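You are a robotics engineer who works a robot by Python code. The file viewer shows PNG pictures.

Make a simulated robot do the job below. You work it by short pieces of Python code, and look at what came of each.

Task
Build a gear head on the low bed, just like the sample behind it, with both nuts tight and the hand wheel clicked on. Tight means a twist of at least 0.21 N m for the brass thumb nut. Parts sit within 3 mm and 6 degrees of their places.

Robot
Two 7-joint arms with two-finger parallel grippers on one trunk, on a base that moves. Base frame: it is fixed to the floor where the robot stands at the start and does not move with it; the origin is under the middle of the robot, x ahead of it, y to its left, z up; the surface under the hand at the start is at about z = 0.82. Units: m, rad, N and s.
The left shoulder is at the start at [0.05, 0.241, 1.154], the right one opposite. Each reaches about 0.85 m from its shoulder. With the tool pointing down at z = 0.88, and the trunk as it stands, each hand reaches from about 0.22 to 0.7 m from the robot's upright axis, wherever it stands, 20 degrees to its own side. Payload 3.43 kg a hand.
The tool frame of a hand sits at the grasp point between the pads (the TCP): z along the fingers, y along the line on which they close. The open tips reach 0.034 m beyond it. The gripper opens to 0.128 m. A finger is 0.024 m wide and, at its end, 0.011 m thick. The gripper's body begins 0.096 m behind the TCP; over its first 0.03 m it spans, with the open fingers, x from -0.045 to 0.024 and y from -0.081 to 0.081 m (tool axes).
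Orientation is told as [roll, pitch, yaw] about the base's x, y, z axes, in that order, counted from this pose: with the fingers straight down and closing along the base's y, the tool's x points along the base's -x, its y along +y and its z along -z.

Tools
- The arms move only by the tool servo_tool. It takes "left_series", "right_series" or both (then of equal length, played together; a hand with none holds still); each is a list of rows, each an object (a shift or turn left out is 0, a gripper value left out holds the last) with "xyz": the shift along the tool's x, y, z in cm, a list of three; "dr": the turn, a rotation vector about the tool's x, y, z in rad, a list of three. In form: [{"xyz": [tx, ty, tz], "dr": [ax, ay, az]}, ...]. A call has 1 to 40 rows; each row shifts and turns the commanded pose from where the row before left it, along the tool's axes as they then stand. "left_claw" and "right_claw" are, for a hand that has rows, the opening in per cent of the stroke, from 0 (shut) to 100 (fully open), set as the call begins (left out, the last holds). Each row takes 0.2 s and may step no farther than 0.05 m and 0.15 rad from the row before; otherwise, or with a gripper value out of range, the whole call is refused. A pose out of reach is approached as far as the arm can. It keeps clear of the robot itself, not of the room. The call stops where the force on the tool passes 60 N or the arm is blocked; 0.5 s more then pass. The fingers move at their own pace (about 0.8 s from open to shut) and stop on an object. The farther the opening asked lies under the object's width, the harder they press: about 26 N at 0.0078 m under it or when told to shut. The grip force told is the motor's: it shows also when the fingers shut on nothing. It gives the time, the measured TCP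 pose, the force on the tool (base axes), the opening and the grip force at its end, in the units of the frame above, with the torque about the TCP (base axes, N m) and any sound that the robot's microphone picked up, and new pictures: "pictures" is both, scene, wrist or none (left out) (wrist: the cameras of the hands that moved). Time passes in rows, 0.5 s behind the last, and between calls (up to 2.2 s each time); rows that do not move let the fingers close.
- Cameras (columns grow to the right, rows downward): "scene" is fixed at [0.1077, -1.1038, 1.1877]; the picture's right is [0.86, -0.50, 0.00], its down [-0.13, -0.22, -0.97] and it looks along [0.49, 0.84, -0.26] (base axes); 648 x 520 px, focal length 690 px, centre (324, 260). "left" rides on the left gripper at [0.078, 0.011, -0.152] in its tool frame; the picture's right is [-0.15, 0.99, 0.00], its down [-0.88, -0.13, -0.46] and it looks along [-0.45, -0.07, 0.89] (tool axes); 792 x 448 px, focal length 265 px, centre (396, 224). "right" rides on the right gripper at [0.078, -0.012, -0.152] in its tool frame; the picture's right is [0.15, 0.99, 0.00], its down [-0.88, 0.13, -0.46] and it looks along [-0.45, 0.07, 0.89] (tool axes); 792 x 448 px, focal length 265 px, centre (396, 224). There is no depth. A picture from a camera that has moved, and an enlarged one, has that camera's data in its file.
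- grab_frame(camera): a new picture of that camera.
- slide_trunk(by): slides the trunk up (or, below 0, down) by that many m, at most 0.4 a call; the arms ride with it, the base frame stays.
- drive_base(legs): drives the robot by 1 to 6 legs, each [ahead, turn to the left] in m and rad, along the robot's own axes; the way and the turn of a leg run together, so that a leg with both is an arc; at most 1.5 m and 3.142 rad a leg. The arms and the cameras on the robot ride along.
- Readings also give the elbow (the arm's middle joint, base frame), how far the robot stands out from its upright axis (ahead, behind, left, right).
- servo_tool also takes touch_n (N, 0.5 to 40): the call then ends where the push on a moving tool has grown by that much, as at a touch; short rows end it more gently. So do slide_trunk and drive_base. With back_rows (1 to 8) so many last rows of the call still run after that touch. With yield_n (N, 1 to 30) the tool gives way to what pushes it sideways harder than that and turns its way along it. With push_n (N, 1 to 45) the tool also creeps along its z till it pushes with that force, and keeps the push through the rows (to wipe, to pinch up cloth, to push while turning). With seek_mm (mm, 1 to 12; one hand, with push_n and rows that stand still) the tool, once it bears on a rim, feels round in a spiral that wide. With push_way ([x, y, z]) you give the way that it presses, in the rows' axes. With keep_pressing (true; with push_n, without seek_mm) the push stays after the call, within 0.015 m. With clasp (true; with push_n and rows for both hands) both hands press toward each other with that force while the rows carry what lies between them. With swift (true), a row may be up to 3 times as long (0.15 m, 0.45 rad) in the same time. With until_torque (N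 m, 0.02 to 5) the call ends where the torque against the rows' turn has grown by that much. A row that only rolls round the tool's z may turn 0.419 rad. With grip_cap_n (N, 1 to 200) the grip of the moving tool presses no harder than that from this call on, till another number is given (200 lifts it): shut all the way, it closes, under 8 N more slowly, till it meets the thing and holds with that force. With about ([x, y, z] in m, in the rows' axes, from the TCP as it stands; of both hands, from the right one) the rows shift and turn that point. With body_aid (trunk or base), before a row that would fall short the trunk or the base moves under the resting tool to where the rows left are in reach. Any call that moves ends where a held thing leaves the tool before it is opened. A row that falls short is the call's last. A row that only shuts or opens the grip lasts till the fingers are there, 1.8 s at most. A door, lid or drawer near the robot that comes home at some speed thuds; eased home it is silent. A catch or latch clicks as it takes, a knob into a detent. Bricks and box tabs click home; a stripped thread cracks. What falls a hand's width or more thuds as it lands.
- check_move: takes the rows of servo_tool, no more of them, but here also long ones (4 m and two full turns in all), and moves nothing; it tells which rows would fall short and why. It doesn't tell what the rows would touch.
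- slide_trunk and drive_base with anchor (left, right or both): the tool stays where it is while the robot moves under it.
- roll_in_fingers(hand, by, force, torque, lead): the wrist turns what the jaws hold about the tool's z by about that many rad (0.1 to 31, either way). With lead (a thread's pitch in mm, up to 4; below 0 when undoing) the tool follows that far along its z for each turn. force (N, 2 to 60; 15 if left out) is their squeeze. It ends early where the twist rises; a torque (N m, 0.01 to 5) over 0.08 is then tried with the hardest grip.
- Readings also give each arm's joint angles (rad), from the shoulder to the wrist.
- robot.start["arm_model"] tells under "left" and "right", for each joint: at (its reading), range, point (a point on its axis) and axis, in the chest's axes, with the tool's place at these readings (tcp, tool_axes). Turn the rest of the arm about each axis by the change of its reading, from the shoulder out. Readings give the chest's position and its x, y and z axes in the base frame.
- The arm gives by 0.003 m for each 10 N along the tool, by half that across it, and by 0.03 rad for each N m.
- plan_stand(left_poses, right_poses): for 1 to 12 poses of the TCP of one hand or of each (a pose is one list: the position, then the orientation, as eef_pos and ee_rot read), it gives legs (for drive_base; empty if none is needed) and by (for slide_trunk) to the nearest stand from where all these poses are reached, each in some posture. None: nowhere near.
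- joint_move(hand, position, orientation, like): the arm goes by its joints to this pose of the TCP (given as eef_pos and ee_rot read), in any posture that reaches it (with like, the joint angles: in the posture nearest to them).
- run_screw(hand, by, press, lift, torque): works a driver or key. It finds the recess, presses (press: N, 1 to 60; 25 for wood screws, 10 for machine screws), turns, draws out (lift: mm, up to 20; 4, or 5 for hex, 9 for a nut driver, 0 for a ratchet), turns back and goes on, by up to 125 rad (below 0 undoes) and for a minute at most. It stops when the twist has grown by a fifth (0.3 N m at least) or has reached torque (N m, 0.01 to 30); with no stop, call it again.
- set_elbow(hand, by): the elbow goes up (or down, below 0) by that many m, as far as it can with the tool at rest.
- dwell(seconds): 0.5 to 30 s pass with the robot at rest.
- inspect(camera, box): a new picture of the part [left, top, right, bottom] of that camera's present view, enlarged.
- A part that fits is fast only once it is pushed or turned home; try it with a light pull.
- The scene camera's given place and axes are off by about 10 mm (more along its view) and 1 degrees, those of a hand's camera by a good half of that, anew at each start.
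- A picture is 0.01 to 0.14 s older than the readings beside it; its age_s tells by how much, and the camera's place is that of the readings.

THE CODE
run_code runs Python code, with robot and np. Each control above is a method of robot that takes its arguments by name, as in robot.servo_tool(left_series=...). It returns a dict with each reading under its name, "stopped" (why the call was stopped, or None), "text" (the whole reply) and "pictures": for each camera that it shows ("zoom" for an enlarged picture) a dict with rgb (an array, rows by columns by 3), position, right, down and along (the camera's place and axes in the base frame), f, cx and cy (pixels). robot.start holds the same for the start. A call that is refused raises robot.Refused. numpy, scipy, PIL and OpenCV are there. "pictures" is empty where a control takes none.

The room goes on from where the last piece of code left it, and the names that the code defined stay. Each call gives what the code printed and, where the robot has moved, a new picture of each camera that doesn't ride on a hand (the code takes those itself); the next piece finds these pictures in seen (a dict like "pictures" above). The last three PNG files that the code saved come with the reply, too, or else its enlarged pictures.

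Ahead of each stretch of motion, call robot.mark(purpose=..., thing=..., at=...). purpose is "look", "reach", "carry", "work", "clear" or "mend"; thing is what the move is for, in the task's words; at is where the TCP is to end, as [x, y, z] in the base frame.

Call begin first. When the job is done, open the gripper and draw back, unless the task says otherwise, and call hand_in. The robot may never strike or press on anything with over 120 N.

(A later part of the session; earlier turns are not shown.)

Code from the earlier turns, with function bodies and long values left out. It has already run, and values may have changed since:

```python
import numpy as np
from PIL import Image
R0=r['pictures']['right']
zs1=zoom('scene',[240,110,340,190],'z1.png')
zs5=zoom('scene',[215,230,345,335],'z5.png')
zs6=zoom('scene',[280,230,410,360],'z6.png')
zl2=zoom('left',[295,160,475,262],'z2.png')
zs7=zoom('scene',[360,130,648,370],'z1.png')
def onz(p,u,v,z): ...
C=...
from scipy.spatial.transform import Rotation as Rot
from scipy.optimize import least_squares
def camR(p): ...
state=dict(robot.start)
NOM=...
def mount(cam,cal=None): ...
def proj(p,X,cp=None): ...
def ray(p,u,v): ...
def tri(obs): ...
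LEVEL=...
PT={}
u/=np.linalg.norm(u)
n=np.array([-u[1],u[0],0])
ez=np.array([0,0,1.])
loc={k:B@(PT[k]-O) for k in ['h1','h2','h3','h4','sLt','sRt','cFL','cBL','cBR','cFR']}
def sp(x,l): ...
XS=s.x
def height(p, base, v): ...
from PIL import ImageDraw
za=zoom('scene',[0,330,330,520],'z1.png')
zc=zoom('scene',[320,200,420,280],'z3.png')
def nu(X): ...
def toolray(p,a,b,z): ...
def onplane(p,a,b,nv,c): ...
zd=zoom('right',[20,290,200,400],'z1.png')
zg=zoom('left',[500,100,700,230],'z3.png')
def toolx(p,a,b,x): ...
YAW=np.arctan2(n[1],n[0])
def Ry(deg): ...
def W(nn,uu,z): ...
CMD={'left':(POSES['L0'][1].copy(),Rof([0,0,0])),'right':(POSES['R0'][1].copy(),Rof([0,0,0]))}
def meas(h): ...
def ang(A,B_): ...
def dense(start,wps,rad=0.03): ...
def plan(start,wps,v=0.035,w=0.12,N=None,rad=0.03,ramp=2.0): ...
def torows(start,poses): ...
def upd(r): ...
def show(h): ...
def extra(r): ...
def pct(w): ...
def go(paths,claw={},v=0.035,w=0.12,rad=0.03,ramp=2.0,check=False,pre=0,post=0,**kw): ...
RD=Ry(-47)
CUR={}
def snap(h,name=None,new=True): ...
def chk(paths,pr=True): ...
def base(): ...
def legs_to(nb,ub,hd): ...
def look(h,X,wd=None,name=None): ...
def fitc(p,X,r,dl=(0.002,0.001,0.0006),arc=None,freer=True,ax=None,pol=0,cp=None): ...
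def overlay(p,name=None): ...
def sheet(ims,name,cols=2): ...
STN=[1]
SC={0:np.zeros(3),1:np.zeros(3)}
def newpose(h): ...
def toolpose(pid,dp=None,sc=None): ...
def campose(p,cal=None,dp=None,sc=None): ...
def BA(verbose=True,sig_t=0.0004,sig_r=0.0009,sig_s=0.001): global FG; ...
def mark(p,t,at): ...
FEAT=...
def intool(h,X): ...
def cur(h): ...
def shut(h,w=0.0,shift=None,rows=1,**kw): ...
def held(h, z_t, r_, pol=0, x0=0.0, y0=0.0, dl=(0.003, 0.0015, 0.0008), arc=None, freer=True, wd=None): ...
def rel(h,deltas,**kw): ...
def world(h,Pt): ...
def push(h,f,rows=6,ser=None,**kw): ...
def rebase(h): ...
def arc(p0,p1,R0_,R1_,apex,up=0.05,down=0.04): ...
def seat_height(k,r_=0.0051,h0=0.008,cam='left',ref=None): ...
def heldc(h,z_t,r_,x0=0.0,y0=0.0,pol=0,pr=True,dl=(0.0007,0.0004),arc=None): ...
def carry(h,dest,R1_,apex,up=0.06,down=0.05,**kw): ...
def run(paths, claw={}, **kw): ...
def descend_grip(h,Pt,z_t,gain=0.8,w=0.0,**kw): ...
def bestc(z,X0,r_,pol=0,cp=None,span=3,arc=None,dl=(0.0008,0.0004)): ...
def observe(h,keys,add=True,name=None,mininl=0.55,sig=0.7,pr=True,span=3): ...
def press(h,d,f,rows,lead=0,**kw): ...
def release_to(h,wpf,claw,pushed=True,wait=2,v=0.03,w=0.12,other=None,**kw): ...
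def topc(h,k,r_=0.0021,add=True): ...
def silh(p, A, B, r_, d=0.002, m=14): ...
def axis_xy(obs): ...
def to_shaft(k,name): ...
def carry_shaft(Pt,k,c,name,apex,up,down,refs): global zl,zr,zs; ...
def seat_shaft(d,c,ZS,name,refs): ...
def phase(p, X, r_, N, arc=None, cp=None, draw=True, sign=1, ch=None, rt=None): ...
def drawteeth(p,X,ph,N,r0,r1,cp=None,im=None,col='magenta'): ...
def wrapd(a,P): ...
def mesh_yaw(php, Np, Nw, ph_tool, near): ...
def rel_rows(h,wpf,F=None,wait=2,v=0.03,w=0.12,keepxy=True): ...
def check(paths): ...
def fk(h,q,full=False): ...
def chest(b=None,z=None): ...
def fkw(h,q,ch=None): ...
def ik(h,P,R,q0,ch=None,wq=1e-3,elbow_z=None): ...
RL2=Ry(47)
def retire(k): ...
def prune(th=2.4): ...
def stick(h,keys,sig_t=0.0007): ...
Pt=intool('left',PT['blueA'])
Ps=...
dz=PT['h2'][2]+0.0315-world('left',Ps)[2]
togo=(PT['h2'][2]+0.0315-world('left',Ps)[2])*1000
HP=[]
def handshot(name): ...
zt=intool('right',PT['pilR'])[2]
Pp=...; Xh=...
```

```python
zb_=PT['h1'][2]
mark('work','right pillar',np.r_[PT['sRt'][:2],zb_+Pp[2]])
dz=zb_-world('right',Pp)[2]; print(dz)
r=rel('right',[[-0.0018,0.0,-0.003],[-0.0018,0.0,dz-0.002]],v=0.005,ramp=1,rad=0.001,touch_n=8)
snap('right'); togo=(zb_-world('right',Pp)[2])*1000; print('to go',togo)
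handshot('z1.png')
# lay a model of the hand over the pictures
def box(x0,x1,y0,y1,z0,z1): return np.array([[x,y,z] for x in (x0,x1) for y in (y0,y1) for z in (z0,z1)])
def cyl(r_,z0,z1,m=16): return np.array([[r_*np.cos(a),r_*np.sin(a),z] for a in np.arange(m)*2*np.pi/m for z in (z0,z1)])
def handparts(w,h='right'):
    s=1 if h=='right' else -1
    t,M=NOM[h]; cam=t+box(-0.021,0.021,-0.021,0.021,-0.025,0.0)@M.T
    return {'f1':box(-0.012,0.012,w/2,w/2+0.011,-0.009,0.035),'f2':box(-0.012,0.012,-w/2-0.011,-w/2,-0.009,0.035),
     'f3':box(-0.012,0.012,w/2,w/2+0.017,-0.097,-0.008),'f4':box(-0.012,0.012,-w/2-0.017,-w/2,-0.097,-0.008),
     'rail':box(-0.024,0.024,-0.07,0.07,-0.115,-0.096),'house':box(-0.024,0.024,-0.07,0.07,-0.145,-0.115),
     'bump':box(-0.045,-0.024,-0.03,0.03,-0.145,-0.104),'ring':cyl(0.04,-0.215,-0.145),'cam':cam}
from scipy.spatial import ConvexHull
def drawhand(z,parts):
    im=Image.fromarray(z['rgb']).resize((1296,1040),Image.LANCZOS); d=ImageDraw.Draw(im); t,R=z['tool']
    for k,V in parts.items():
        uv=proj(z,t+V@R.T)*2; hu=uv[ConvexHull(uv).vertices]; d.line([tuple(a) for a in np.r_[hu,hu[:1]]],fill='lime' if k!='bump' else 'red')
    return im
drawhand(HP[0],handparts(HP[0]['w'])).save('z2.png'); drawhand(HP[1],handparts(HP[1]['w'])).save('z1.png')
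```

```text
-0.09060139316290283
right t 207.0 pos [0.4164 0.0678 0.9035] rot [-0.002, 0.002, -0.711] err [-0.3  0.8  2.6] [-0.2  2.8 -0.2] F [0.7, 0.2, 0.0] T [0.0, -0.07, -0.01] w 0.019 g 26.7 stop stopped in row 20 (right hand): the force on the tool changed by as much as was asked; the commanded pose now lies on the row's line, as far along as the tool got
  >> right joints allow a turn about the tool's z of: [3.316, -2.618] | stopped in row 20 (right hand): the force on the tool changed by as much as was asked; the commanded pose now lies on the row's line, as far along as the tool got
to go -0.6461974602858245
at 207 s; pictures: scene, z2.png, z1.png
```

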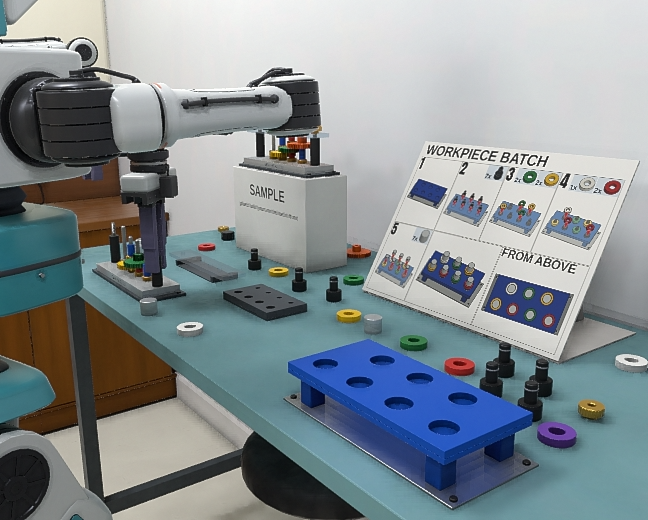

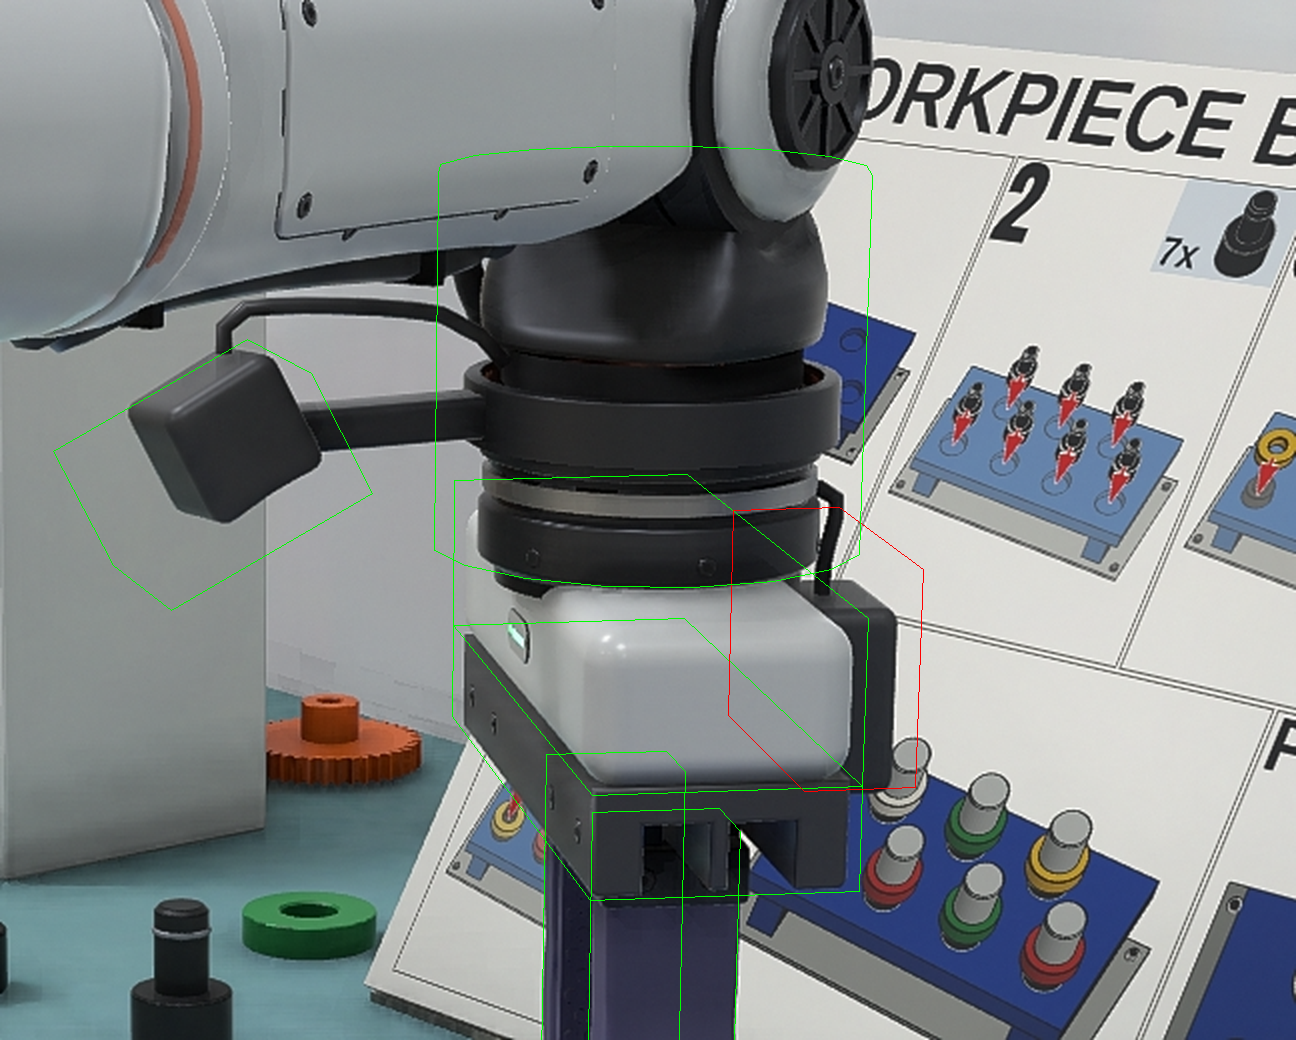

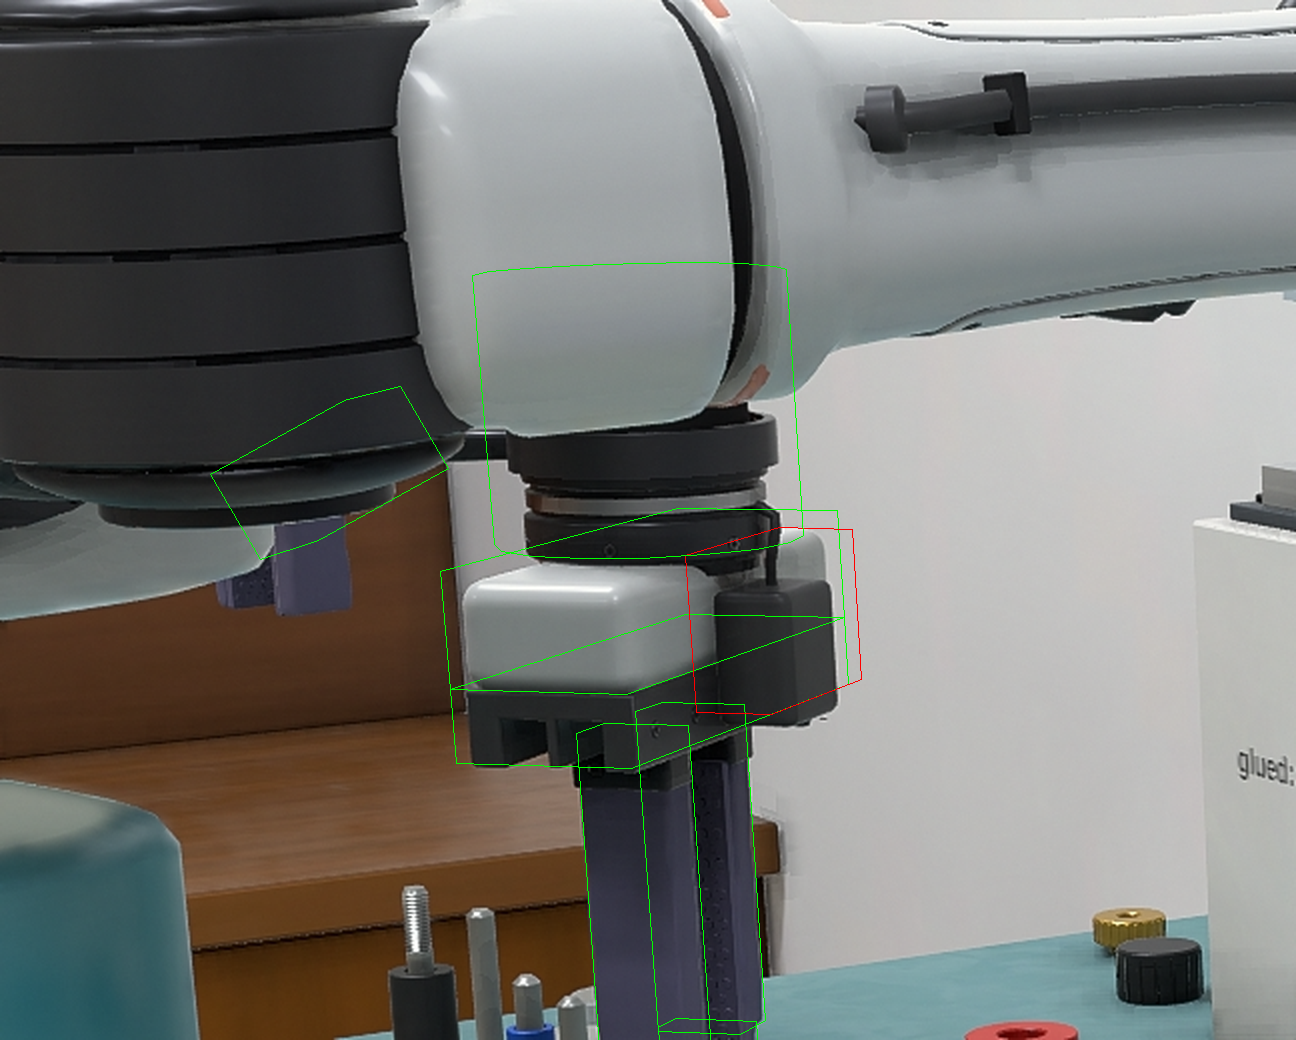

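```python
ZT=PT['h1'][2]-0.020; print('table',ZT,PT['redA'][2]-0.012,PT['blueA'][2]-0.0235,PT['pilR'][2]-0.0555)
for pp in [(174,283),(375,338)]: print('back edge',nu(onz(zc,*pp,ZT)))
print('back edge R',nu(onz(zd,323,253,ZT)),nu(onz(zd,560,261,ZT)))
print('box BR',nu(onz(zc,174,425,ZT)),'gear',nu(onz(zc,238,294,ZT+0.0235)))
print('box FR',nu(onz(zs5,455,212,ZT)),'box FL',nu(onz(zl2,693,372,ZT)))
fl=onz(zs7,29,349,ZT); print('sheet',nu(fl),nu(onplane(zs7,163,25,u,fl@u)))
obsS=[('cFL',24,310),('cFR',420,373),('cBR',608,357),('sLt',127,68),('sRt',484,95)]
s=least_squares(lambda x:np.concatenate([proj(zs1,sp(x,loc[k]))-[a,b] for k,a,b in obsS]),XS,x_scale=0.001); print('sample',nu(s.x[:3]),s.x[3])
for pp in [(213,291),(601,336)]: print('rail',toolray(R0,*pp,-0.096))
zw=look('left',W(0.96,-1.2,0.05),name='z1.png')
zw2=look('scene',W(0.96,-1.2,0.05),name='z2.png')
print('wall',nu(tri([(zg,465,192),(za,347,279)])[0]),tri([(zg,465,192),(za,347,279)])[1],nu(tri([(zg,510,208),(za,347,231)])[0]))
zo=look('scene',W(0.897,-0.038,0.83),name='z3.png')
```

```text
table 0.8188143753527836 0.8167055702863832 0.8179188619873611 0.8187629398986859
back edge [ 0.9441 -0.1411  0.8188]
back edge [ 0.9479 -0.0319  0.8188]
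back edge R [0.9518 0.9645 0.8188] [0.9527 0.8151 0.8188]
box BR [0.8216 0.0175 0.8188] gear [ 0.89   -0.0356  0.8423]
box FR [0.7224 0.0128 0.8188] box FL [ 0.722  -0.2702  0.8188]
sheet [0.7332 0.1783 0.8188] [0.8791 0.1783 1.082 ]
sample [ 0.7698 -0.1264  1.0278] 0.00044223524105901555
rail [ 0.0225 -0.0643 -0.096 ]
rail [ 0.0225  0.0609 -0.096 ]
wall [ 0.9519 -1.2428 -0.0059] [2.1, 2.1] [ 0.946  -1.2207  0.1061]
at 207 s; pictures: z1.png, z2.png, z3.png
```

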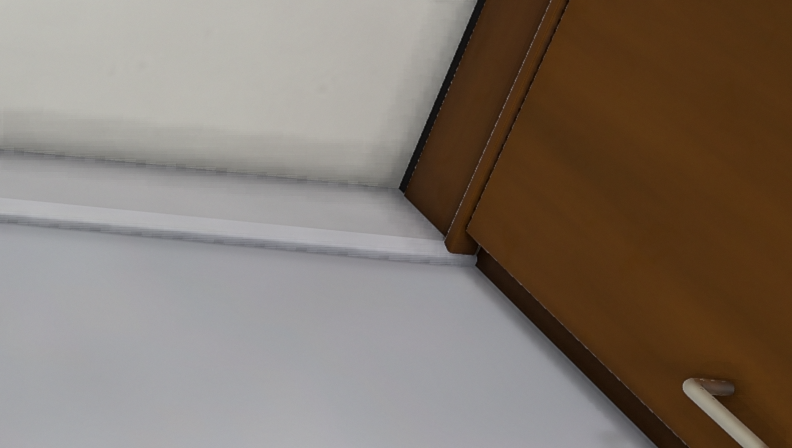

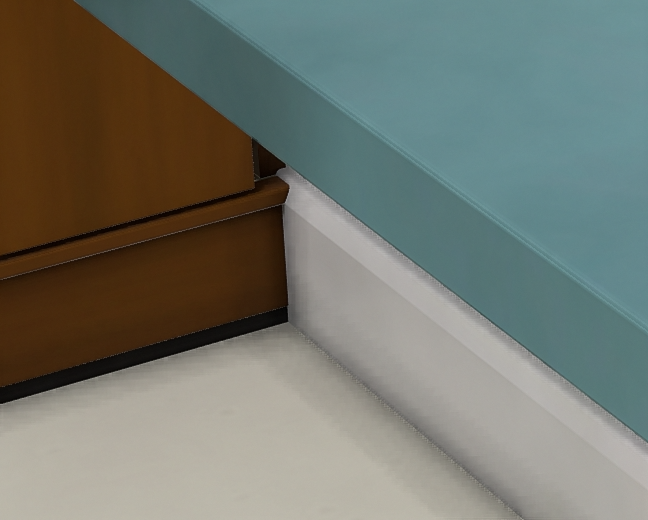

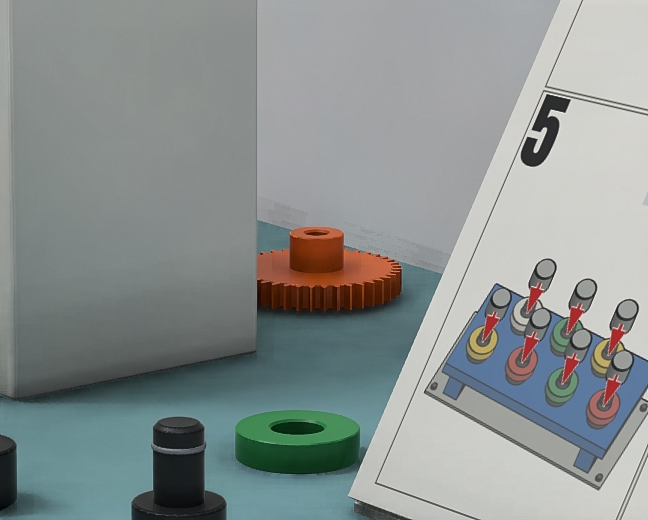

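```python
print('wall',nu(onz(zw,200,241,0.1)),nu(onz(zw,200,221,0.1)),nu(onz(zw,200,167,0.0)))
def sdbox(P,lo,hi):
    q=np.maximum(np.array(lo)-P,P-np.array(hi)); return np.linalg.norm(np.maximum(q,0),axis=1)+np.minimum(q.max(1),0)
sh0=np.array([0.733,0.819]); shd=np.array([0.146,0.263]); shl=np.linalg.norm(shd); shd/=shl
def sdenv(X):
    P=np.c_[X@n,X@u,X[:,2]]; o={}
    o['box']=sdbox(P,[0.72,-0.271,0.8],[0.821,0.017,1.008])
    o['sbed']=np.minimum(sdbox(P,[0.73,-0.26,1.0],[0.81,0.007,1.016]),sdbox(P,[0.734,-0.248,1.0],[0.806,-0.005,1.028]))
    o['sample']=sdbox(P,[0.738,-0.252,1.0],[0.802,-0.001,1.115])
    o['wall']=0.965-P[:,0]
    a=P[:,[0,2]]-sh0; Q=np.c_[a@shd,a@[shd[1],-shd[0]],P[:,1]]; o['sheet']=sdbox(Q,[0,0,0.178],[shl,0.006,0.6])
    return o
def surf(V,m=6):
    V=np.array(V); out=[V]
    for i in range(len(V)):
        for j in range(i): out.append(V[i]+(V[j]-V[i])*np.linspace(0,1,m)[1:-1,None])
    return np.concatenate(out)
def handpts(w,h='right'):
    t,M=NOM[h]; cam=t+np.array([0.003,0,0])+box(-0.016,0.016,-0.016,0.016,-0.026,0.0)@M.T
    parts=[box(-0.012,0.012,w/2,w/2+0.011,-0.009,0.035),box(-0.012,0.012,-w/2-0.011,-w/2,-0.009,0.035),box(-0.013,0.013,w/2,w/2+0.018,-0.097,-0.008),box(-0.013,0.013,-w/2-0.018,-w/2,-0.097,-0.008),
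      box(-0.024,0.024,-0.063,0.063,-0.145,-0.096),box(-0.045,-0.024,-0.02,0.02,-0.145,-0.102),cam]
    return np.concatenate([surf(p,8) for p in parts]+[cyl(0.035,-0.145,-0.16),cyl(0.035,-0.18,-0.2)])
HPTS=handpts(0.03)
def clear_hand(P,R,pts=None):
    o=sdenv(P+(HPTS if pts is None else pts)@R.T); c={k:v.min() for k,v in o.items()}
    ow=sdenv((P+R@np.array([0,0,-0.236]))[None]); cw={k:v[0]-0.05 for k,v in ow.items()}
    return {k:min(c[k],cw[k]) for k in c}
def leanR(phi,th,psi=0,flip=False):
    # camera toward azimuth phi (deg from +u toward -n); the top leans th toward the camera side
    return Ry(90-phi+(180 if flip else 0))@Rot.from_euler('y',(-th if not flip else th),degrees=True).as_matrix()@Rot.from_euler('x',psi,degrees=True).as_matrix()
OG=W(0.890,-0.0356,0.8423-0.005)
R=leanR(0,30); print(nu(R[:,0]),nu(R[:,2]))
out=[]
for flip in (False,True):
  for phi in range(-30,91,10):
    for th in range(-10,46,5):
      for psi in (-3,0,3):
        R=leanR(phi,th,psi,flip); P=OG-R[:,2]*0.026; c=clear_hand(P,R); out.append((round(min(c.values())*1000,1),flip,phi,th,psi,{k:round(v*1000) for k,v in c.items()}))
out.sort(key=lambda a:-a[0])
for o in out[:14]: print(o)
print()
for o in [o for o in out if o[4]==0][:14]: print(o)
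```

```text
wall [ 0.9658 -1.0192  0.1   ] [ 0.9479 -1.0136  0.1   ] [ 0.9503 -1.0535  0.    ]
[ 0.     0.866 -0.5  ] [-0.    -0.5   -0.866]
(np.float64(10.4), False, 50, 0, -3, {'box': 11, 'sbed': 24, 'sample': 35, 'wall': 10, 'sheet': 115})
(np.float64(7.5), False, 50, -5, 3, {'box': 7, 'sbed': 10, 'sample': 19, 'wall': 10, 'sheet': 143})
(np.float64(7.2), False, 40, -5, 3, {'box': 7, 'sbed': 19, 'sample': 27, 'wall': 9, 'sheet': 134})
(np.float64(6.0), False, 0, -10, 0, {'box': 6, 'sbed': 17, 'sample': 25, 'wall': 12, 'sheet': 141})
(np.float64(6.0), False, 0, -5, 0, {'box': 6, 'sbed': 17, 'sample': 25, 'wall': 12, 'sheet': 124})
(np.float64(6.0), False, 0, 0, 0, {'box': 6, 'sbed': 17, 'sample': 25, 'wall': 12, 'sheet': 108})
(np.float64(6.0), False, 0, 5, 0, {'box': 6, 'sbed': 17, 'sample': 25, 'wall': 12, 'sheet': 94})
(np.float64(6.0), False, 0, 10, 0, {'box': 6, 'sbed': 17, 'sample': 25, 'wall': 12, 'sheet': 82})
(np.float64(6.0), False, 0, 15, 0, {'box': 6, 'sbed': 17, 'sample': 25, 'wall': 12, 'sheet': 73})
(np.float64(6.0), False, 0, 20, 0, {'box': 6, 'sbed': 17, 'sample': 25, 'wall': 12, 'sheet': 68})
(np.float64(6.0), False, 0, 25, 0, {'box': 6, 'sbed': 18, 'sample': 28, 'wall': 12, 'sheet': 53})
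(np.float64(6.0), False, 0, 30, 0, {'box': 6, 'sbed': 27, 'sample': 37, 'wall': 12, 'sheet': 34})
(np.float64(6.0), False, 0, 35, 0, {'box': 6, 'sbed': 38, 'sample': 48, 'wall': 12, 'sheet': 16})
(np.float64(6.0), True, 0, -10, 0, {'box': 6, 'sbed': 17, 'sample': 25, 'wall': 12, 'sheet': 196})

(np.float64(6.0), False, 0, -10, 0, {'box': 6, 'sbed': 17, 'sample': 25, 'wall': 12, 'sheet': 141})
(np.float64(6.0), False, 0, -5, 0, {'box': 6, 'sbed': 17, 'sample': 25, 'wall': 12, 'sheet': 124})
(np.float64(6.0), False, 0, 0, 0, {'box': 6, 'sbed': 17, 'sample': 25, 'wall': 12, 'sheet': 108})
(np.float64(6.0), False, 0, 5, 0, {'box': 6, 'sbed': 17, 'sample': 25, 'wall': 12, 'sheet': 94})
(np.float64(6.0), False, 0, 10, 0, {'box': 6, 'sbed': 17, 'sample': 25, 'wall': 12, 'sheet': 82})
(np.float64(6.0), False, 0, 15, 0, {'box': 6, 'sbed': 17, 'sample': 25, 'wall': 12, 'sheet': 73})
(np.float64(6.0), False, 0, 20, 0, {'box': 6, 'sbed': 17, 'sample': 25, 'wall': 12, 'sheet': 68})
(np.float64(6.0), False, 0, 25, 0, {'box': 6, 'sbed': 18, 'sample': 28, 'wall': 12, 'sheet': 53})
(np.float64(6.0), False, 0, 30, 0, {'box': 6, 'sbed': 27, 'sample': 37, 'wall': 12, 'sheet': 34})
(np.float64(6.0), False, 0, 35, 0, {'box': 6, 'sbed': 38, 'sample': 48, 'wall': 12, 'sheet': 16})
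(np.float64(6.0), True, 0, -10, 0, {'box': 6, 'sbed': 17, 'sample': 25, 'wall': 12, 'sheet': 196})
(np.float64(6.0), True, 0, -5, 0, {'box': 6, 'sbed': 17, 'sample': 25, 'wall': 12, 'sheet': 184})
(np.float64(6.0), True, 0, 0, 0, {'box': 6, 'sbed': 17, 'sample': 25, 'wall': 12, 'sheet': 165})
(np.float64(6.0), True, 0, 5, 0, {'box': 6, 'sbed': 17, 'sample': 25, 'wall': 12, 'sheet': 142})
at 207 s; pictures: none, as the robot has not moved
```

```python
def clear_arm(pts):
    Wr=pts[5]; E=pts[3]; ts=np.linspace(0,1,15); X=Wr+(E-Wr)*ts[:,None]; rad=np.interp(ts,[0,0.5,0.7,1],[0.045,0.045,0.06,0.075])
    return {k:(v-rad).min() for k,v in sdenv(X).items()}
def standpose(nb,ub,hd): return np.r_[W(nb,ub,0)[:2],YAW+np.radians(hd)]
QS=standpose(0.150,0.038,36); chQ=chest(QS,1.154)
def tipoff(R,th):  # TCP from the hub's top centre
    low=R@np.array([-0.012,0,0.035]); hd=-R[:,2].copy(); hd[2]=0; hd/=np.linalg.norm(hd)
    return hd*0.004-ez*0.011-low
HUB=W(0.890,-0.0356,0.8423)
out=[]
for phi in (-10,-5,0,5,10):
  for th in (15,20,25,30):
    for psi in (-3,-1.5,0,1.5,3):
        R=leanR(phi,th,psi,True); P=HUB+tipoff(R,th); c=clear_hand(P,R)
        q,e=ik('right',P,R,np.array([1.6,0.4,-1.7,0.8,-1.5,1.3,-0.6]),chQ,elbow_z=1.16); ca=clear_arm(fkw('right',q,chQ)[2])
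        out.append((round(min(min(c.values()),min(ca.values()))*1000,1),phi,th,psi,{k:round(v*1000) for k,v in c.items()},round(min(ca.values())*1000),round(e*1000,1),q.round(2)))
out.sort(key=lambda a:-a[0])
for o in out[:10]: print(o)
```

```text
(np.float64(7.8), 5, 30, 3, {'box': 9, 'sbed': 24, 'sample': 34, 'wall': 8, 'sheet': 35}, 21, np.float64(0.0), array([ 1.63,  0.78, -2.12,  0.8 , -0.65,  1.02, -1.15]))
(np.float64(7.1), 0, 25, 1.5, {'box': 10, 'sbed': 22, 'sample': 31, 'wall': 7, 'sheet': 57}, 23, np.float64(0.0), array([ 1.63,  0.71, -2.1 ,  0.72, -0.73,  1.1 , -1.17]))
(np.float64(7.1), 0, 30, 1.5, {'box': 10, 'sbed': 26, 'sample': 37, 'wall': 7, 'sheet': 36}, 21, np.float64(0.0), array([ 1.63,  0.76, -2.14,  0.76, -0.61,  1.05, -1.26]))
(np.float64(7.0), 0, 20, 1.5, {'box': 10, 'sbed': 22, 'sample': 30, 'wall': 7, 'sheet': 79}, 23, np.float64(0.0), array([ 1.63,  0.65, -2.09,  0.67, -0.82,  1.16, -1.11]))
(np.float64(6.9), 0, 15, 1.5, {'box': 10, 'sbed': 22, 'sample': 30, 'wall': 7, 'sheet': 103}, 22, np.float64(0.0), array([ 1.62,  0.58, -2.11,  0.59, -0.87,  1.22, -1.07]))
(np.float64(6.5), -5, 15, 0, {'box': 7, 'sbed': 18, 'sample': 26, 'wall': 7, 'sheet': 103}, 25, np.float64(0.0), array([ 1.62,  0.59, -2.08,  0.62, -0.9 ,  1.22, -1.14]))
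(np.float64(6.5), 5, 25, 3, {'box': 9, 'sbed': 23, 'sample': 31, 'wall': 6, 'sheet': 56}, 25, np.float64(0.0), array([ 1.63,  0.73, -2.09,  0.75, -0.76,  1.09, -1.08]))
(np.float64(6.0), 0, 15, 0, {'box': 6, 'sbed': 17, 'sample': 25, 'wall': 12, 'sheet': 102}, 26, np.float64(0.0), array([ 1.62,  0.63, -2.03,  0.69, -0.98,  1.19, -1.01]))
(np.float64(6.0), 0, 20, 0, {'box': 6, 'sbed': 17, 'sample': 25, 'wall': 12, 'sheet': 79}, 30, np.float64(0.0), array([ 1.62,  0.7 , -2.03,  0.75, -0.91,  1.13, -1.05]))
(np.float64(6.0), 0, 25, 0, {'box': 6, 'sbed': 17, 'sample': 26, 'wall': 12, 'sheet': 56}, 30, np.float64(0.0), array([ 1.63,  0.75, -2.05,  0.8 , -0.82,  1.06, -1.11]))
at 207 s; pictures: none, as the robot has not moved
```

```python
def toQ(P,R,S):
    # the pose that stands to the present base as (P,R) stands to stand S
    b=base(); Q=Rot.from_rotvec([0,0,b[2]-S[2]]).as_matrix(); return Q@(np.array(P)-[S[0],S[1],0])+[b[0],b[1],0],Q@R
CMD['right']=(np.r_[CMD['right'][0][:2],cur('right')[0][2]],CMD['right'][1])
RO=leanR(0,20,0.8,True); RO8=leanR(0,8,0,True); PO=HUB+tipoff(RO,20)
A0=(W(0.60,0.065,0.985),Ry(-72))
RPL=Ry(-10)@Rot.from_euler('y',20,degrees=True).as_matrix(); PPL=PT['t4']+ez*0.035+tipoff(RPL,20)
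way=[A0,(W(0.72,0.065,0.975),RO8),(W(0.892,0.065,0.975),RO8),(PO+ez*0.095,RO),(PO,RO),(PO+ez*0.095,RO),(W(0.892,0.068,0.985),RO8),(W(0.66,0.068,0.985),RO8),(PPL+ez*0.03,RPL),(PPL-ez*0.05,RPL),(PPL+ez*0.04,RPL)]
p0=CMD['right'][0]
chk({'right':[(p0+ez*0.07,RD)]+[toQ(*w_,QS) for w_ in way]})
for yw in (-30,-60,-90):
    chk({'right':[(p0+ez*0.07,RD),toQ(PPL+ez*0.04,RPL,QS),toQ(W(0.62,0.3,1.0),Ry(yw/2),QS),toQ(PT['nutR']+ez*0.12,Ry(yw),QS),toQ(PT['nutR']+ez*0.022,Ry(yw),QS)]})
```

```text
every row is in reach
right hand would fall short: row 4, 5 (row 4: joint 7 at its end (1 is at the shoulder); short by 0.078 m and 0.052 rad; another posture of the arm reaches the last pose; with body_aid the robot looks for a place from which the rows are in reach)
every row is in reach
every row is in reach
at 207 s; pictures: scene
```

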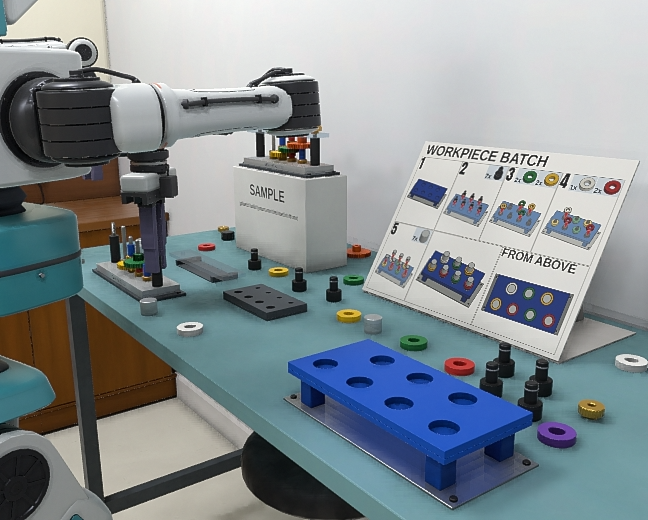

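```python
pre=toQ(*A0,QS)
st,rows=rel_rows('right',lambda p,R:[(p+ez*0.075,R,0.025),pre])
mark('reach','orange gear',PO)
if check({'right':rows}):
    r=run({'right':rows},{'right':0.030})
    zs=look('scene',PT['c3']+ez*0.03,name='z3.png')
def drive(legs,**kw):
    b0=base(); m0={h:meas(h) for h in CMD}
    r=robot.drive_base(legs=legs,**kw); upd(r); extra(r); b1=base()
    dth=np.mean([Rot.from_matrix(meas(h)[1]@m0[h][1].T).as_rotvec()[2] for h in CMD]+[(b1[2]-b0[2]+np.pi)%(2*np.pi)-np.pi])
    Q=Rot.from_rotvec([0,0,dth]).as_matrix()
    for h in CMD: CMD[h]=(meas(h)[0],Q@CMD[h][1]); show(h)
    STN[0]+=1; SC[STN[0]]=np.zeros(3)
    print('stand',nu(np.r_[b1[:2],0]),np.degrees(b1[2]-YAW),state['chest position']); return r
b=base(); ch=np.linalg.norm(QS[:2]-b[:2]); tn=QS[2]-b[2]; print(ch,tn,np.degrees(np.arctan2(*(QS[:2]-b[:2])[::-1])-b[2]-tn/2))
r=drive([[float(ch*(tn/2)/np.sin(tn/2)),float(tn)]])
R1=snap('right','z1.png'); L1=snap('left','z2.png')
```

```text
17 rows: every row is in reach
right t 211.3 pos [ 0.5348 -0.1576  0.9834] rot [-0.003, 0.003, -1.416] err [-2.2 -0.5 -1.6] [ 2.5  3.4 -1. ] F [0.0, 0.9, -0.7] T [0.0, 0.0, -0.02] w 0.03 g 0.1 stop None
  >> right joints allow a turn about the tool's z of: [3.142, -2.793]
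0.06803700883068717 0.26782614970670826 -0.525311019419374
  >> stops so far: 1 | stopped in leg 1: the robot was blocked (the scanner: something stands in the base's way); the commanded pose is now the measured one
left t 215.7 pos [0.3216 0.5535 1.02  ] rot [-0.003, 0.001, 0.597] err [0. 0. 0.] [-3.  -0.9 -0.6] F [0.1, 0.1, 0.0] T [0.01, 0.02, 0.01] w 0.024 g 0.1 stop stopped in leg 1: the robot was blocked (the scanner: something stands in the base's way); the commanded pose is now the measured one
right t 215.7 pos [ 0.5944 -0.0231  0.9833] rot [-0.005, 0.001, -1.188] err [0. 0. 0.] [-0.9  5.   0.6] F [-0.4, 0.4, -0.1] T [-0.03, -0.01, 0.01] w 0.03 g 0.1 stop stopped in leg 1: the robot was blocked (the scanner: something stands in the base's way); the commanded pose is now the measured one
stand [0.146  0.0447 0.    ] 33.54624236901019 [0.1475, -0.0284, 1.1511]
at 216 s; pictures: scene, z3.png, z1.png, z2.png
```

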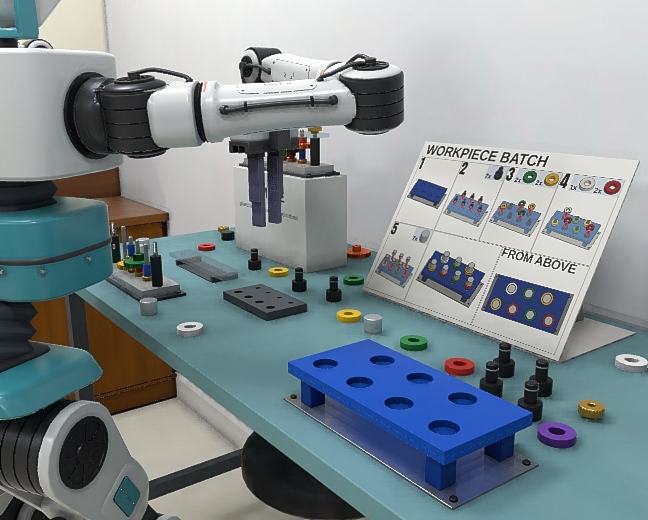

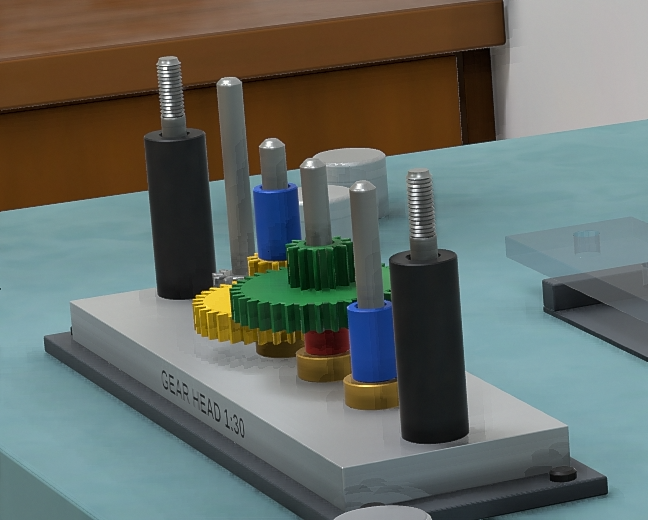

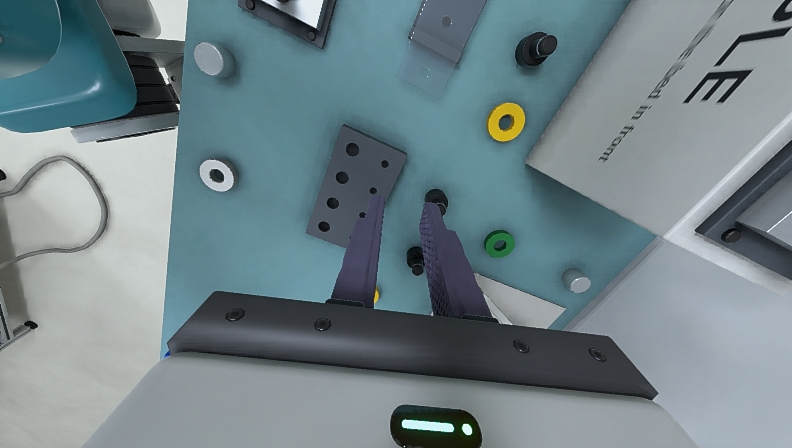

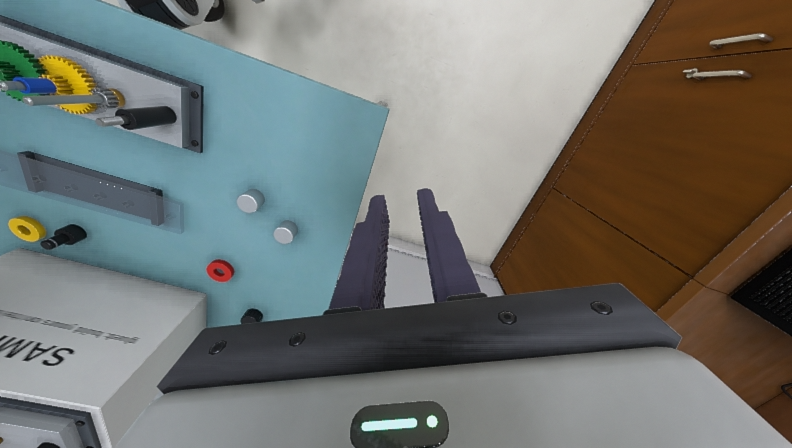

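```python
o=observe('right',['yelring'],span=4); o=observe('left',['sLt','redring'],span=4); BA(False,sig_t=0.0007); print(SC)
Rq=R1
print('box FR foot',nu(onz(Rq,526,163,ZT)),'cap',nu(onz(Rq,578,283,0.838)),'green',nu(onz(Rq,499,244,0.827)))
print('back edge',nu(onz(Rq,657,237,ZT)),nu(onz(Rq,565,328,ZT)),'front edge',nu(onz(Rq,185,20,ZT)),nu(onz(Rq,163,340,ZT)))
def simulate(h,rows,q0=None,elbow_z=None,pts=None,ch=None,pr=True):
    q=np.array(state[h+'_joint angles'] if q0 is None else q0); ch=ch or chest(); worst={}; emax=0
    for i,(P,R) in enumerate(rows):
        q,e=ik(h,P,R,q,ch,elbow_z=elbow_z); emax=max(emax,e)
        c=clear_hand(P,R,pts); ca=clear_arm(fkw(h,q,ch)[2])
        for k,v in list(c.items())+[('arm_'+k,v) for k,v in ca.items()]:
            if k not in worst or v<worst[k][0]: worst[k]=(v,i)
    if pr: print({k:(round(v[0]*1000),v[1]) for k,v in worst.items() if v[0]<0.06},'ik',round(emax*1000,1),q.round(2))
    return q
TH=24
RO=leanR(0,TH,0.8,True); PO=HUB+tipoff(RO,TH)
wayin=[(W(0.72,0.065,0.98),RO8,0.05),(W(0.892,0.065,0.98),leanR(0,12,0,True),0.04),(PO+ez*0.10,RO)]
rows=plan(CMD['right'],wayin,0.025,0.12,None,0.03,2.5)
check({'right':rows+plan(rows[-1],[(PO,RO)],0.03)})
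for ez_ in (1.12,1.17,1.22): simulate('right',rows+plan(rows[-1],[(PO,RO)],0.03),elbow_z=ez_)
print(state['right_elbow'],state['right_joint angles'])
```

```text
right yelring [-0.24  0.15  0.  ] r 8.54 inl 1.0 
left sLt [-0.68  0.39  0.  ] r 2.96 inl 0.94 
left redring [-0.83  0.37  0.  ] r 8.46 inl 1.0 
{0: array([0.0002, 0.0001, 0.0001]), 1: array([-0.0003,  0.0001,  0.0002]), 2: array([0., 0., 0.])}
box FR foot [0.7229 0.0169 0.8188] cap [0.8844 0.1272 0.838 ] green [0.7526 0.1236 0.827 ]
back edge [0.9494 0.0267 0.8188] [0.9506 0.2177 0.8188] front edge [0.3298 0.0393 0.8188] [0.3344 0.5344 0.8188]
24 rows: every row is in reach
{'box': (8, 20), 'sbed': (19, 20), 'sample': (22, 7), 'wall': (9, 17), 'sheet': (47, 11), 'arm_sample': (59, 23), 'arm_wall': (26, 19), 'arm_sheet': (45, 23)} ik 0.0 [ 1.45  0.61 -1.58  0.58 -1.18  1.26 -1.11]
{'box': (8, 20), 'sbed': (19, 20), 'sample': (22, 7), 'wall': (9, 17), 'sheet': (47, 11), 'arm_sample': (54, 23), 'arm_wall': (26, 17), 'arm_sheet': (53, 22)} ik 0.0 [ 1.7   0.5  -2.53  0.58 -0.28  1.09 -1.3 ]
{'box': (8, 20), 'sbed': (19, 20), 'sample': (22, 7), 'wall': (9, 17), 'sheet': (47, 11), 'arm_sample': (54, 23), 'arm_wall': (26, 17), 'arm_sheet': (53, 23)} ik 1.1 [ 1.71  0.51 -2.55  0.6  -0.27  1.08 -1.3 ]
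[0.6161, -0.3219, 1.173] [1.733, 1.216, -1.499, 2.22, -1.386, 1.714, -0.241]
at 216 s; pictures: scene, 724_zoom.png, 725_zoom.png, 726_zoom.png
```

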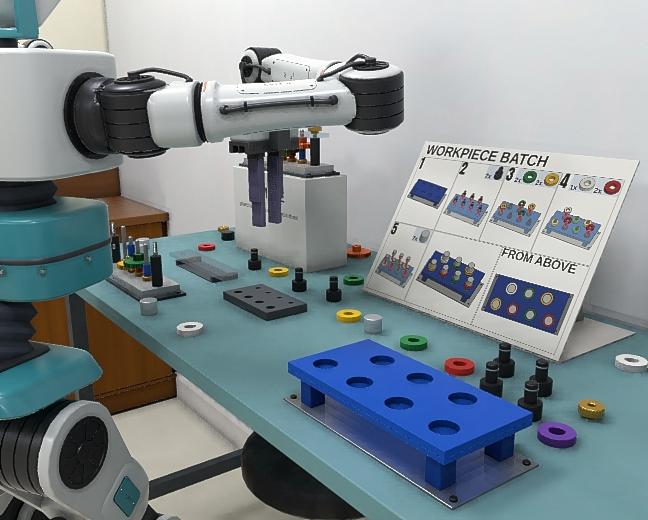

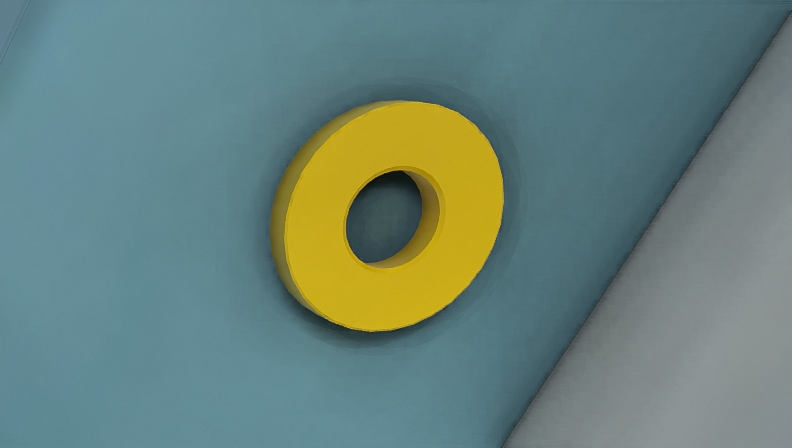

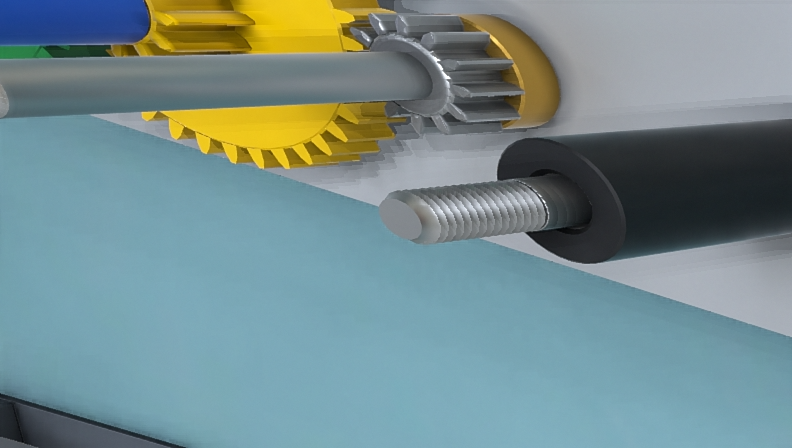

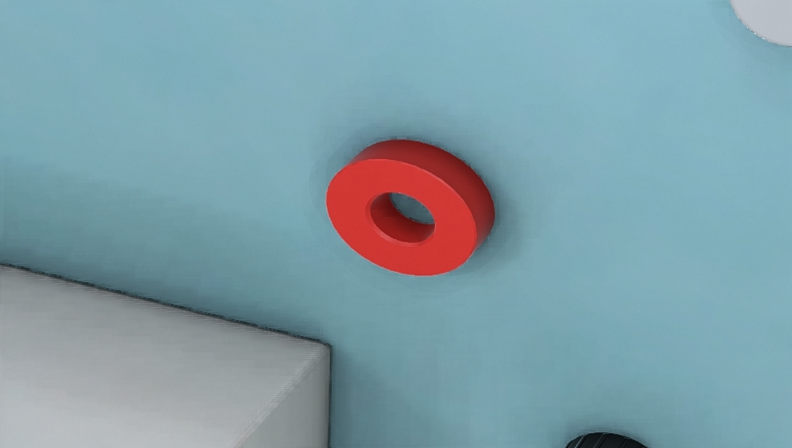

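```python
rebase('right')
wayin=[(W(0.72,0.074,0.98),RO8,0.05),(W(0.872,0.068,0.975),leanR(0,13,0,True))]
rows=plan(CMD['right'],wayin,0.025,0.12,None,0.03,2.5)
simulate('right',rows,elbow_z=1.17)
mark('reach','orange gear',PO)
if check({'right':rows}):
    r=run({'right':rows}); print(state['right_elbow'],state['right_joint angles'],state['chest position'])
    R1=snap('right','z1.png'); zr=look('right',HUB,wd=200,name='z2.png'); zs=look('scene',W(0.87,0.05,1.0),wd=220,name='z3.png')
```

```text
{'box': (33, 11), 'sbed': (53, 10), 'sample': (22, 7), 'wall': (30, 13), 'sheet': (38, 13), 'arm_wall': (48, 13)} ik 0.0 [ 1.65  0.87 -1.53  0.94 -1.41  1.55 -0.91]
14 rows: every row is in reach
right t 218.8 pos [0.8751 0.0271 0.9742] rot [-0.002, 0.226, -1.456] err [ 0.9 -0.6 -0.8] [-1.1  1.8  5.7] F [-0.9, 0.8, -0.7] T [0.0, 0.0, -0.02] w 0.03 g 0.0 stop None
  >> right joints allow a turn about the tool's z of: [3.84, -2.094] | stops so far: 1
[0.6497, -0.2122, 1.1651] [1.621, 0.857, -1.47, 0.909, -1.449, 1.569, -0.927] [0.1464, -0.029, 1.1528]
at 219 s; pictures: scene, z1.png, z2.png, z3.png
```

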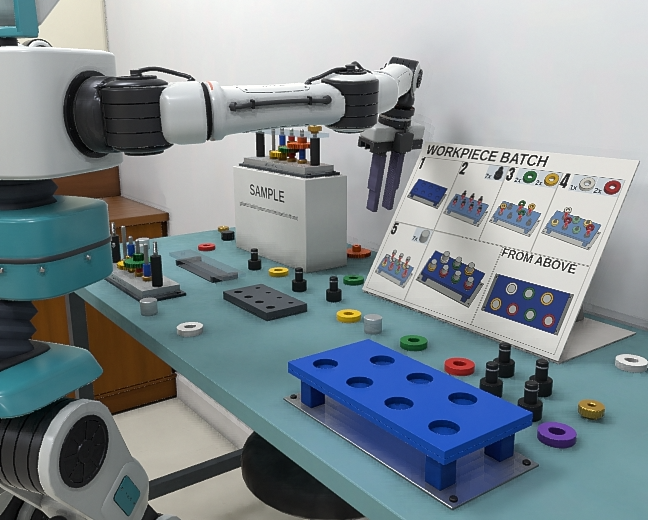

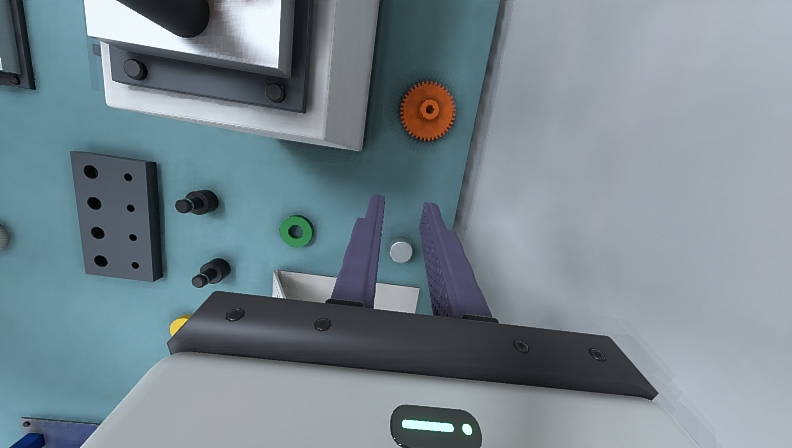

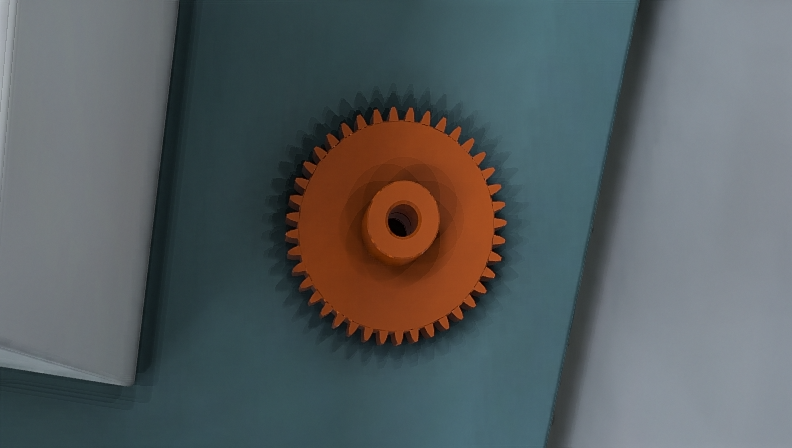

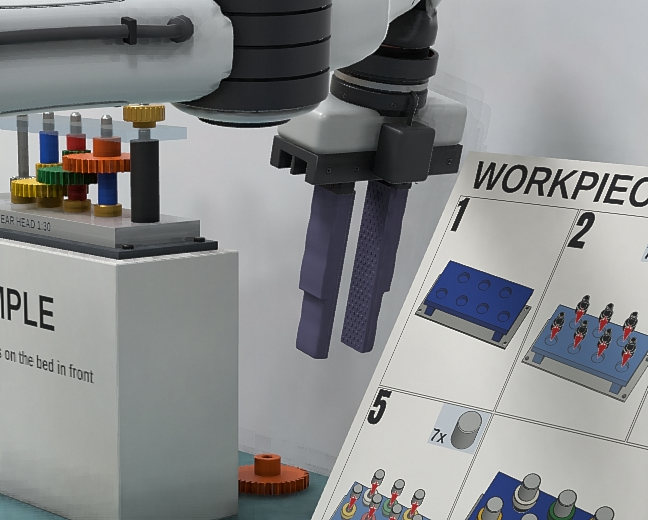

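```python
zr6=look('right',HUB); X0=onz(zr,404,219,0.8420)
b=bestc(zr6,X0,0.00415); print(nu(b[1]),b[2],b[3]); c=proj(zr6,b[1])
b2=bestc(zo,b[1]+ez*0.0006,0.0048,span=4,dl=(0.0015,0.001)); 
print('tri',[nu(x) if i==0 else x for i,x in enumerate(tri([(zr6,*c),(zo,317,233.5)]))])
C['Otop']=[(zr6,c[0],c[1],0.7),(zo,317,233.5)]; FEAT['Otop']=(0.00415,0); PT['Otop']=b[1]
C['gring']=[(Rq,499,244,2.0),(R1,295,232,2.0),(zs6,357,190)]
BA(False,sig_t=0.0007); print('Otop',nu(PT['Otop']))
print('box corner',nu(onz(zr,134,385,ZT)),nu(onz(zr,178,2,ZT)),'top corner',nu(onz(R1,326,145,1.008)),nu(onz(R1,338,2,1.008)))
print('edge',nu(onz(zr,638,2,ZT)),nu(onz(zr,545,446,ZT)))
Xo=PT['Otop']; ph,q=phase(zr6,Xo-ez*0.0128,0.0305,40,ch=[1,-0.5,-1.]); print('orange phase',ph,q)
drawteeth(zr6,Xo-ez*0.0128,ph,40,0.029,0.0315).save('z1.png')
z=look('scene',cur('right')[0]+ez*0.1,wd=140); z['tool']=cur('right'); 
def handparts(w,h='right'):
    t,M=NOM[h]; cam=t+np.array([0.003,0,0])+box(-0.016,0.016,-0.016,0.016,-0.026,0.0)@M.T
    return {'f1':box(-0.012,0.012,w/2,w/2+0.011,-0.009,0.035),'f2':box(-0.012,0.012,-w/2-0.011,-w/2,-0.009,0.035),'rail':box(-0.024,0.024,-0.063,0.063,-0.115,-0.096),'bump':box(-0.045,-0.024,-0.02,0.02,-0.145,-0.102),'cam':cam}
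drawhand(z,handparts(0.03)).save('z2.png')
```

```text
[ 0.8921 -0.0369  0.842 ] 0.004158841074573869 1.0
tri [array([ 0.8919, -0.0374,  0.8409]), [0.5, 0.5]]
Otop [ 0.8919 -0.0374  0.8407]
box corner [0.8225 0.0166 0.8188] [ 0.822  -0.0876  0.8188] top corner [0.8232 0.0196 1.008 ] [ 0.8229 -0.0427  1.008 ]
edge [ 0.9497 -0.1086  0.8188] [0.9498 0.0152 0.8188]
orange phase 0.1987503785821793 0.7301383453091277
at 219 s; pictures: z1.png, z2.png
```

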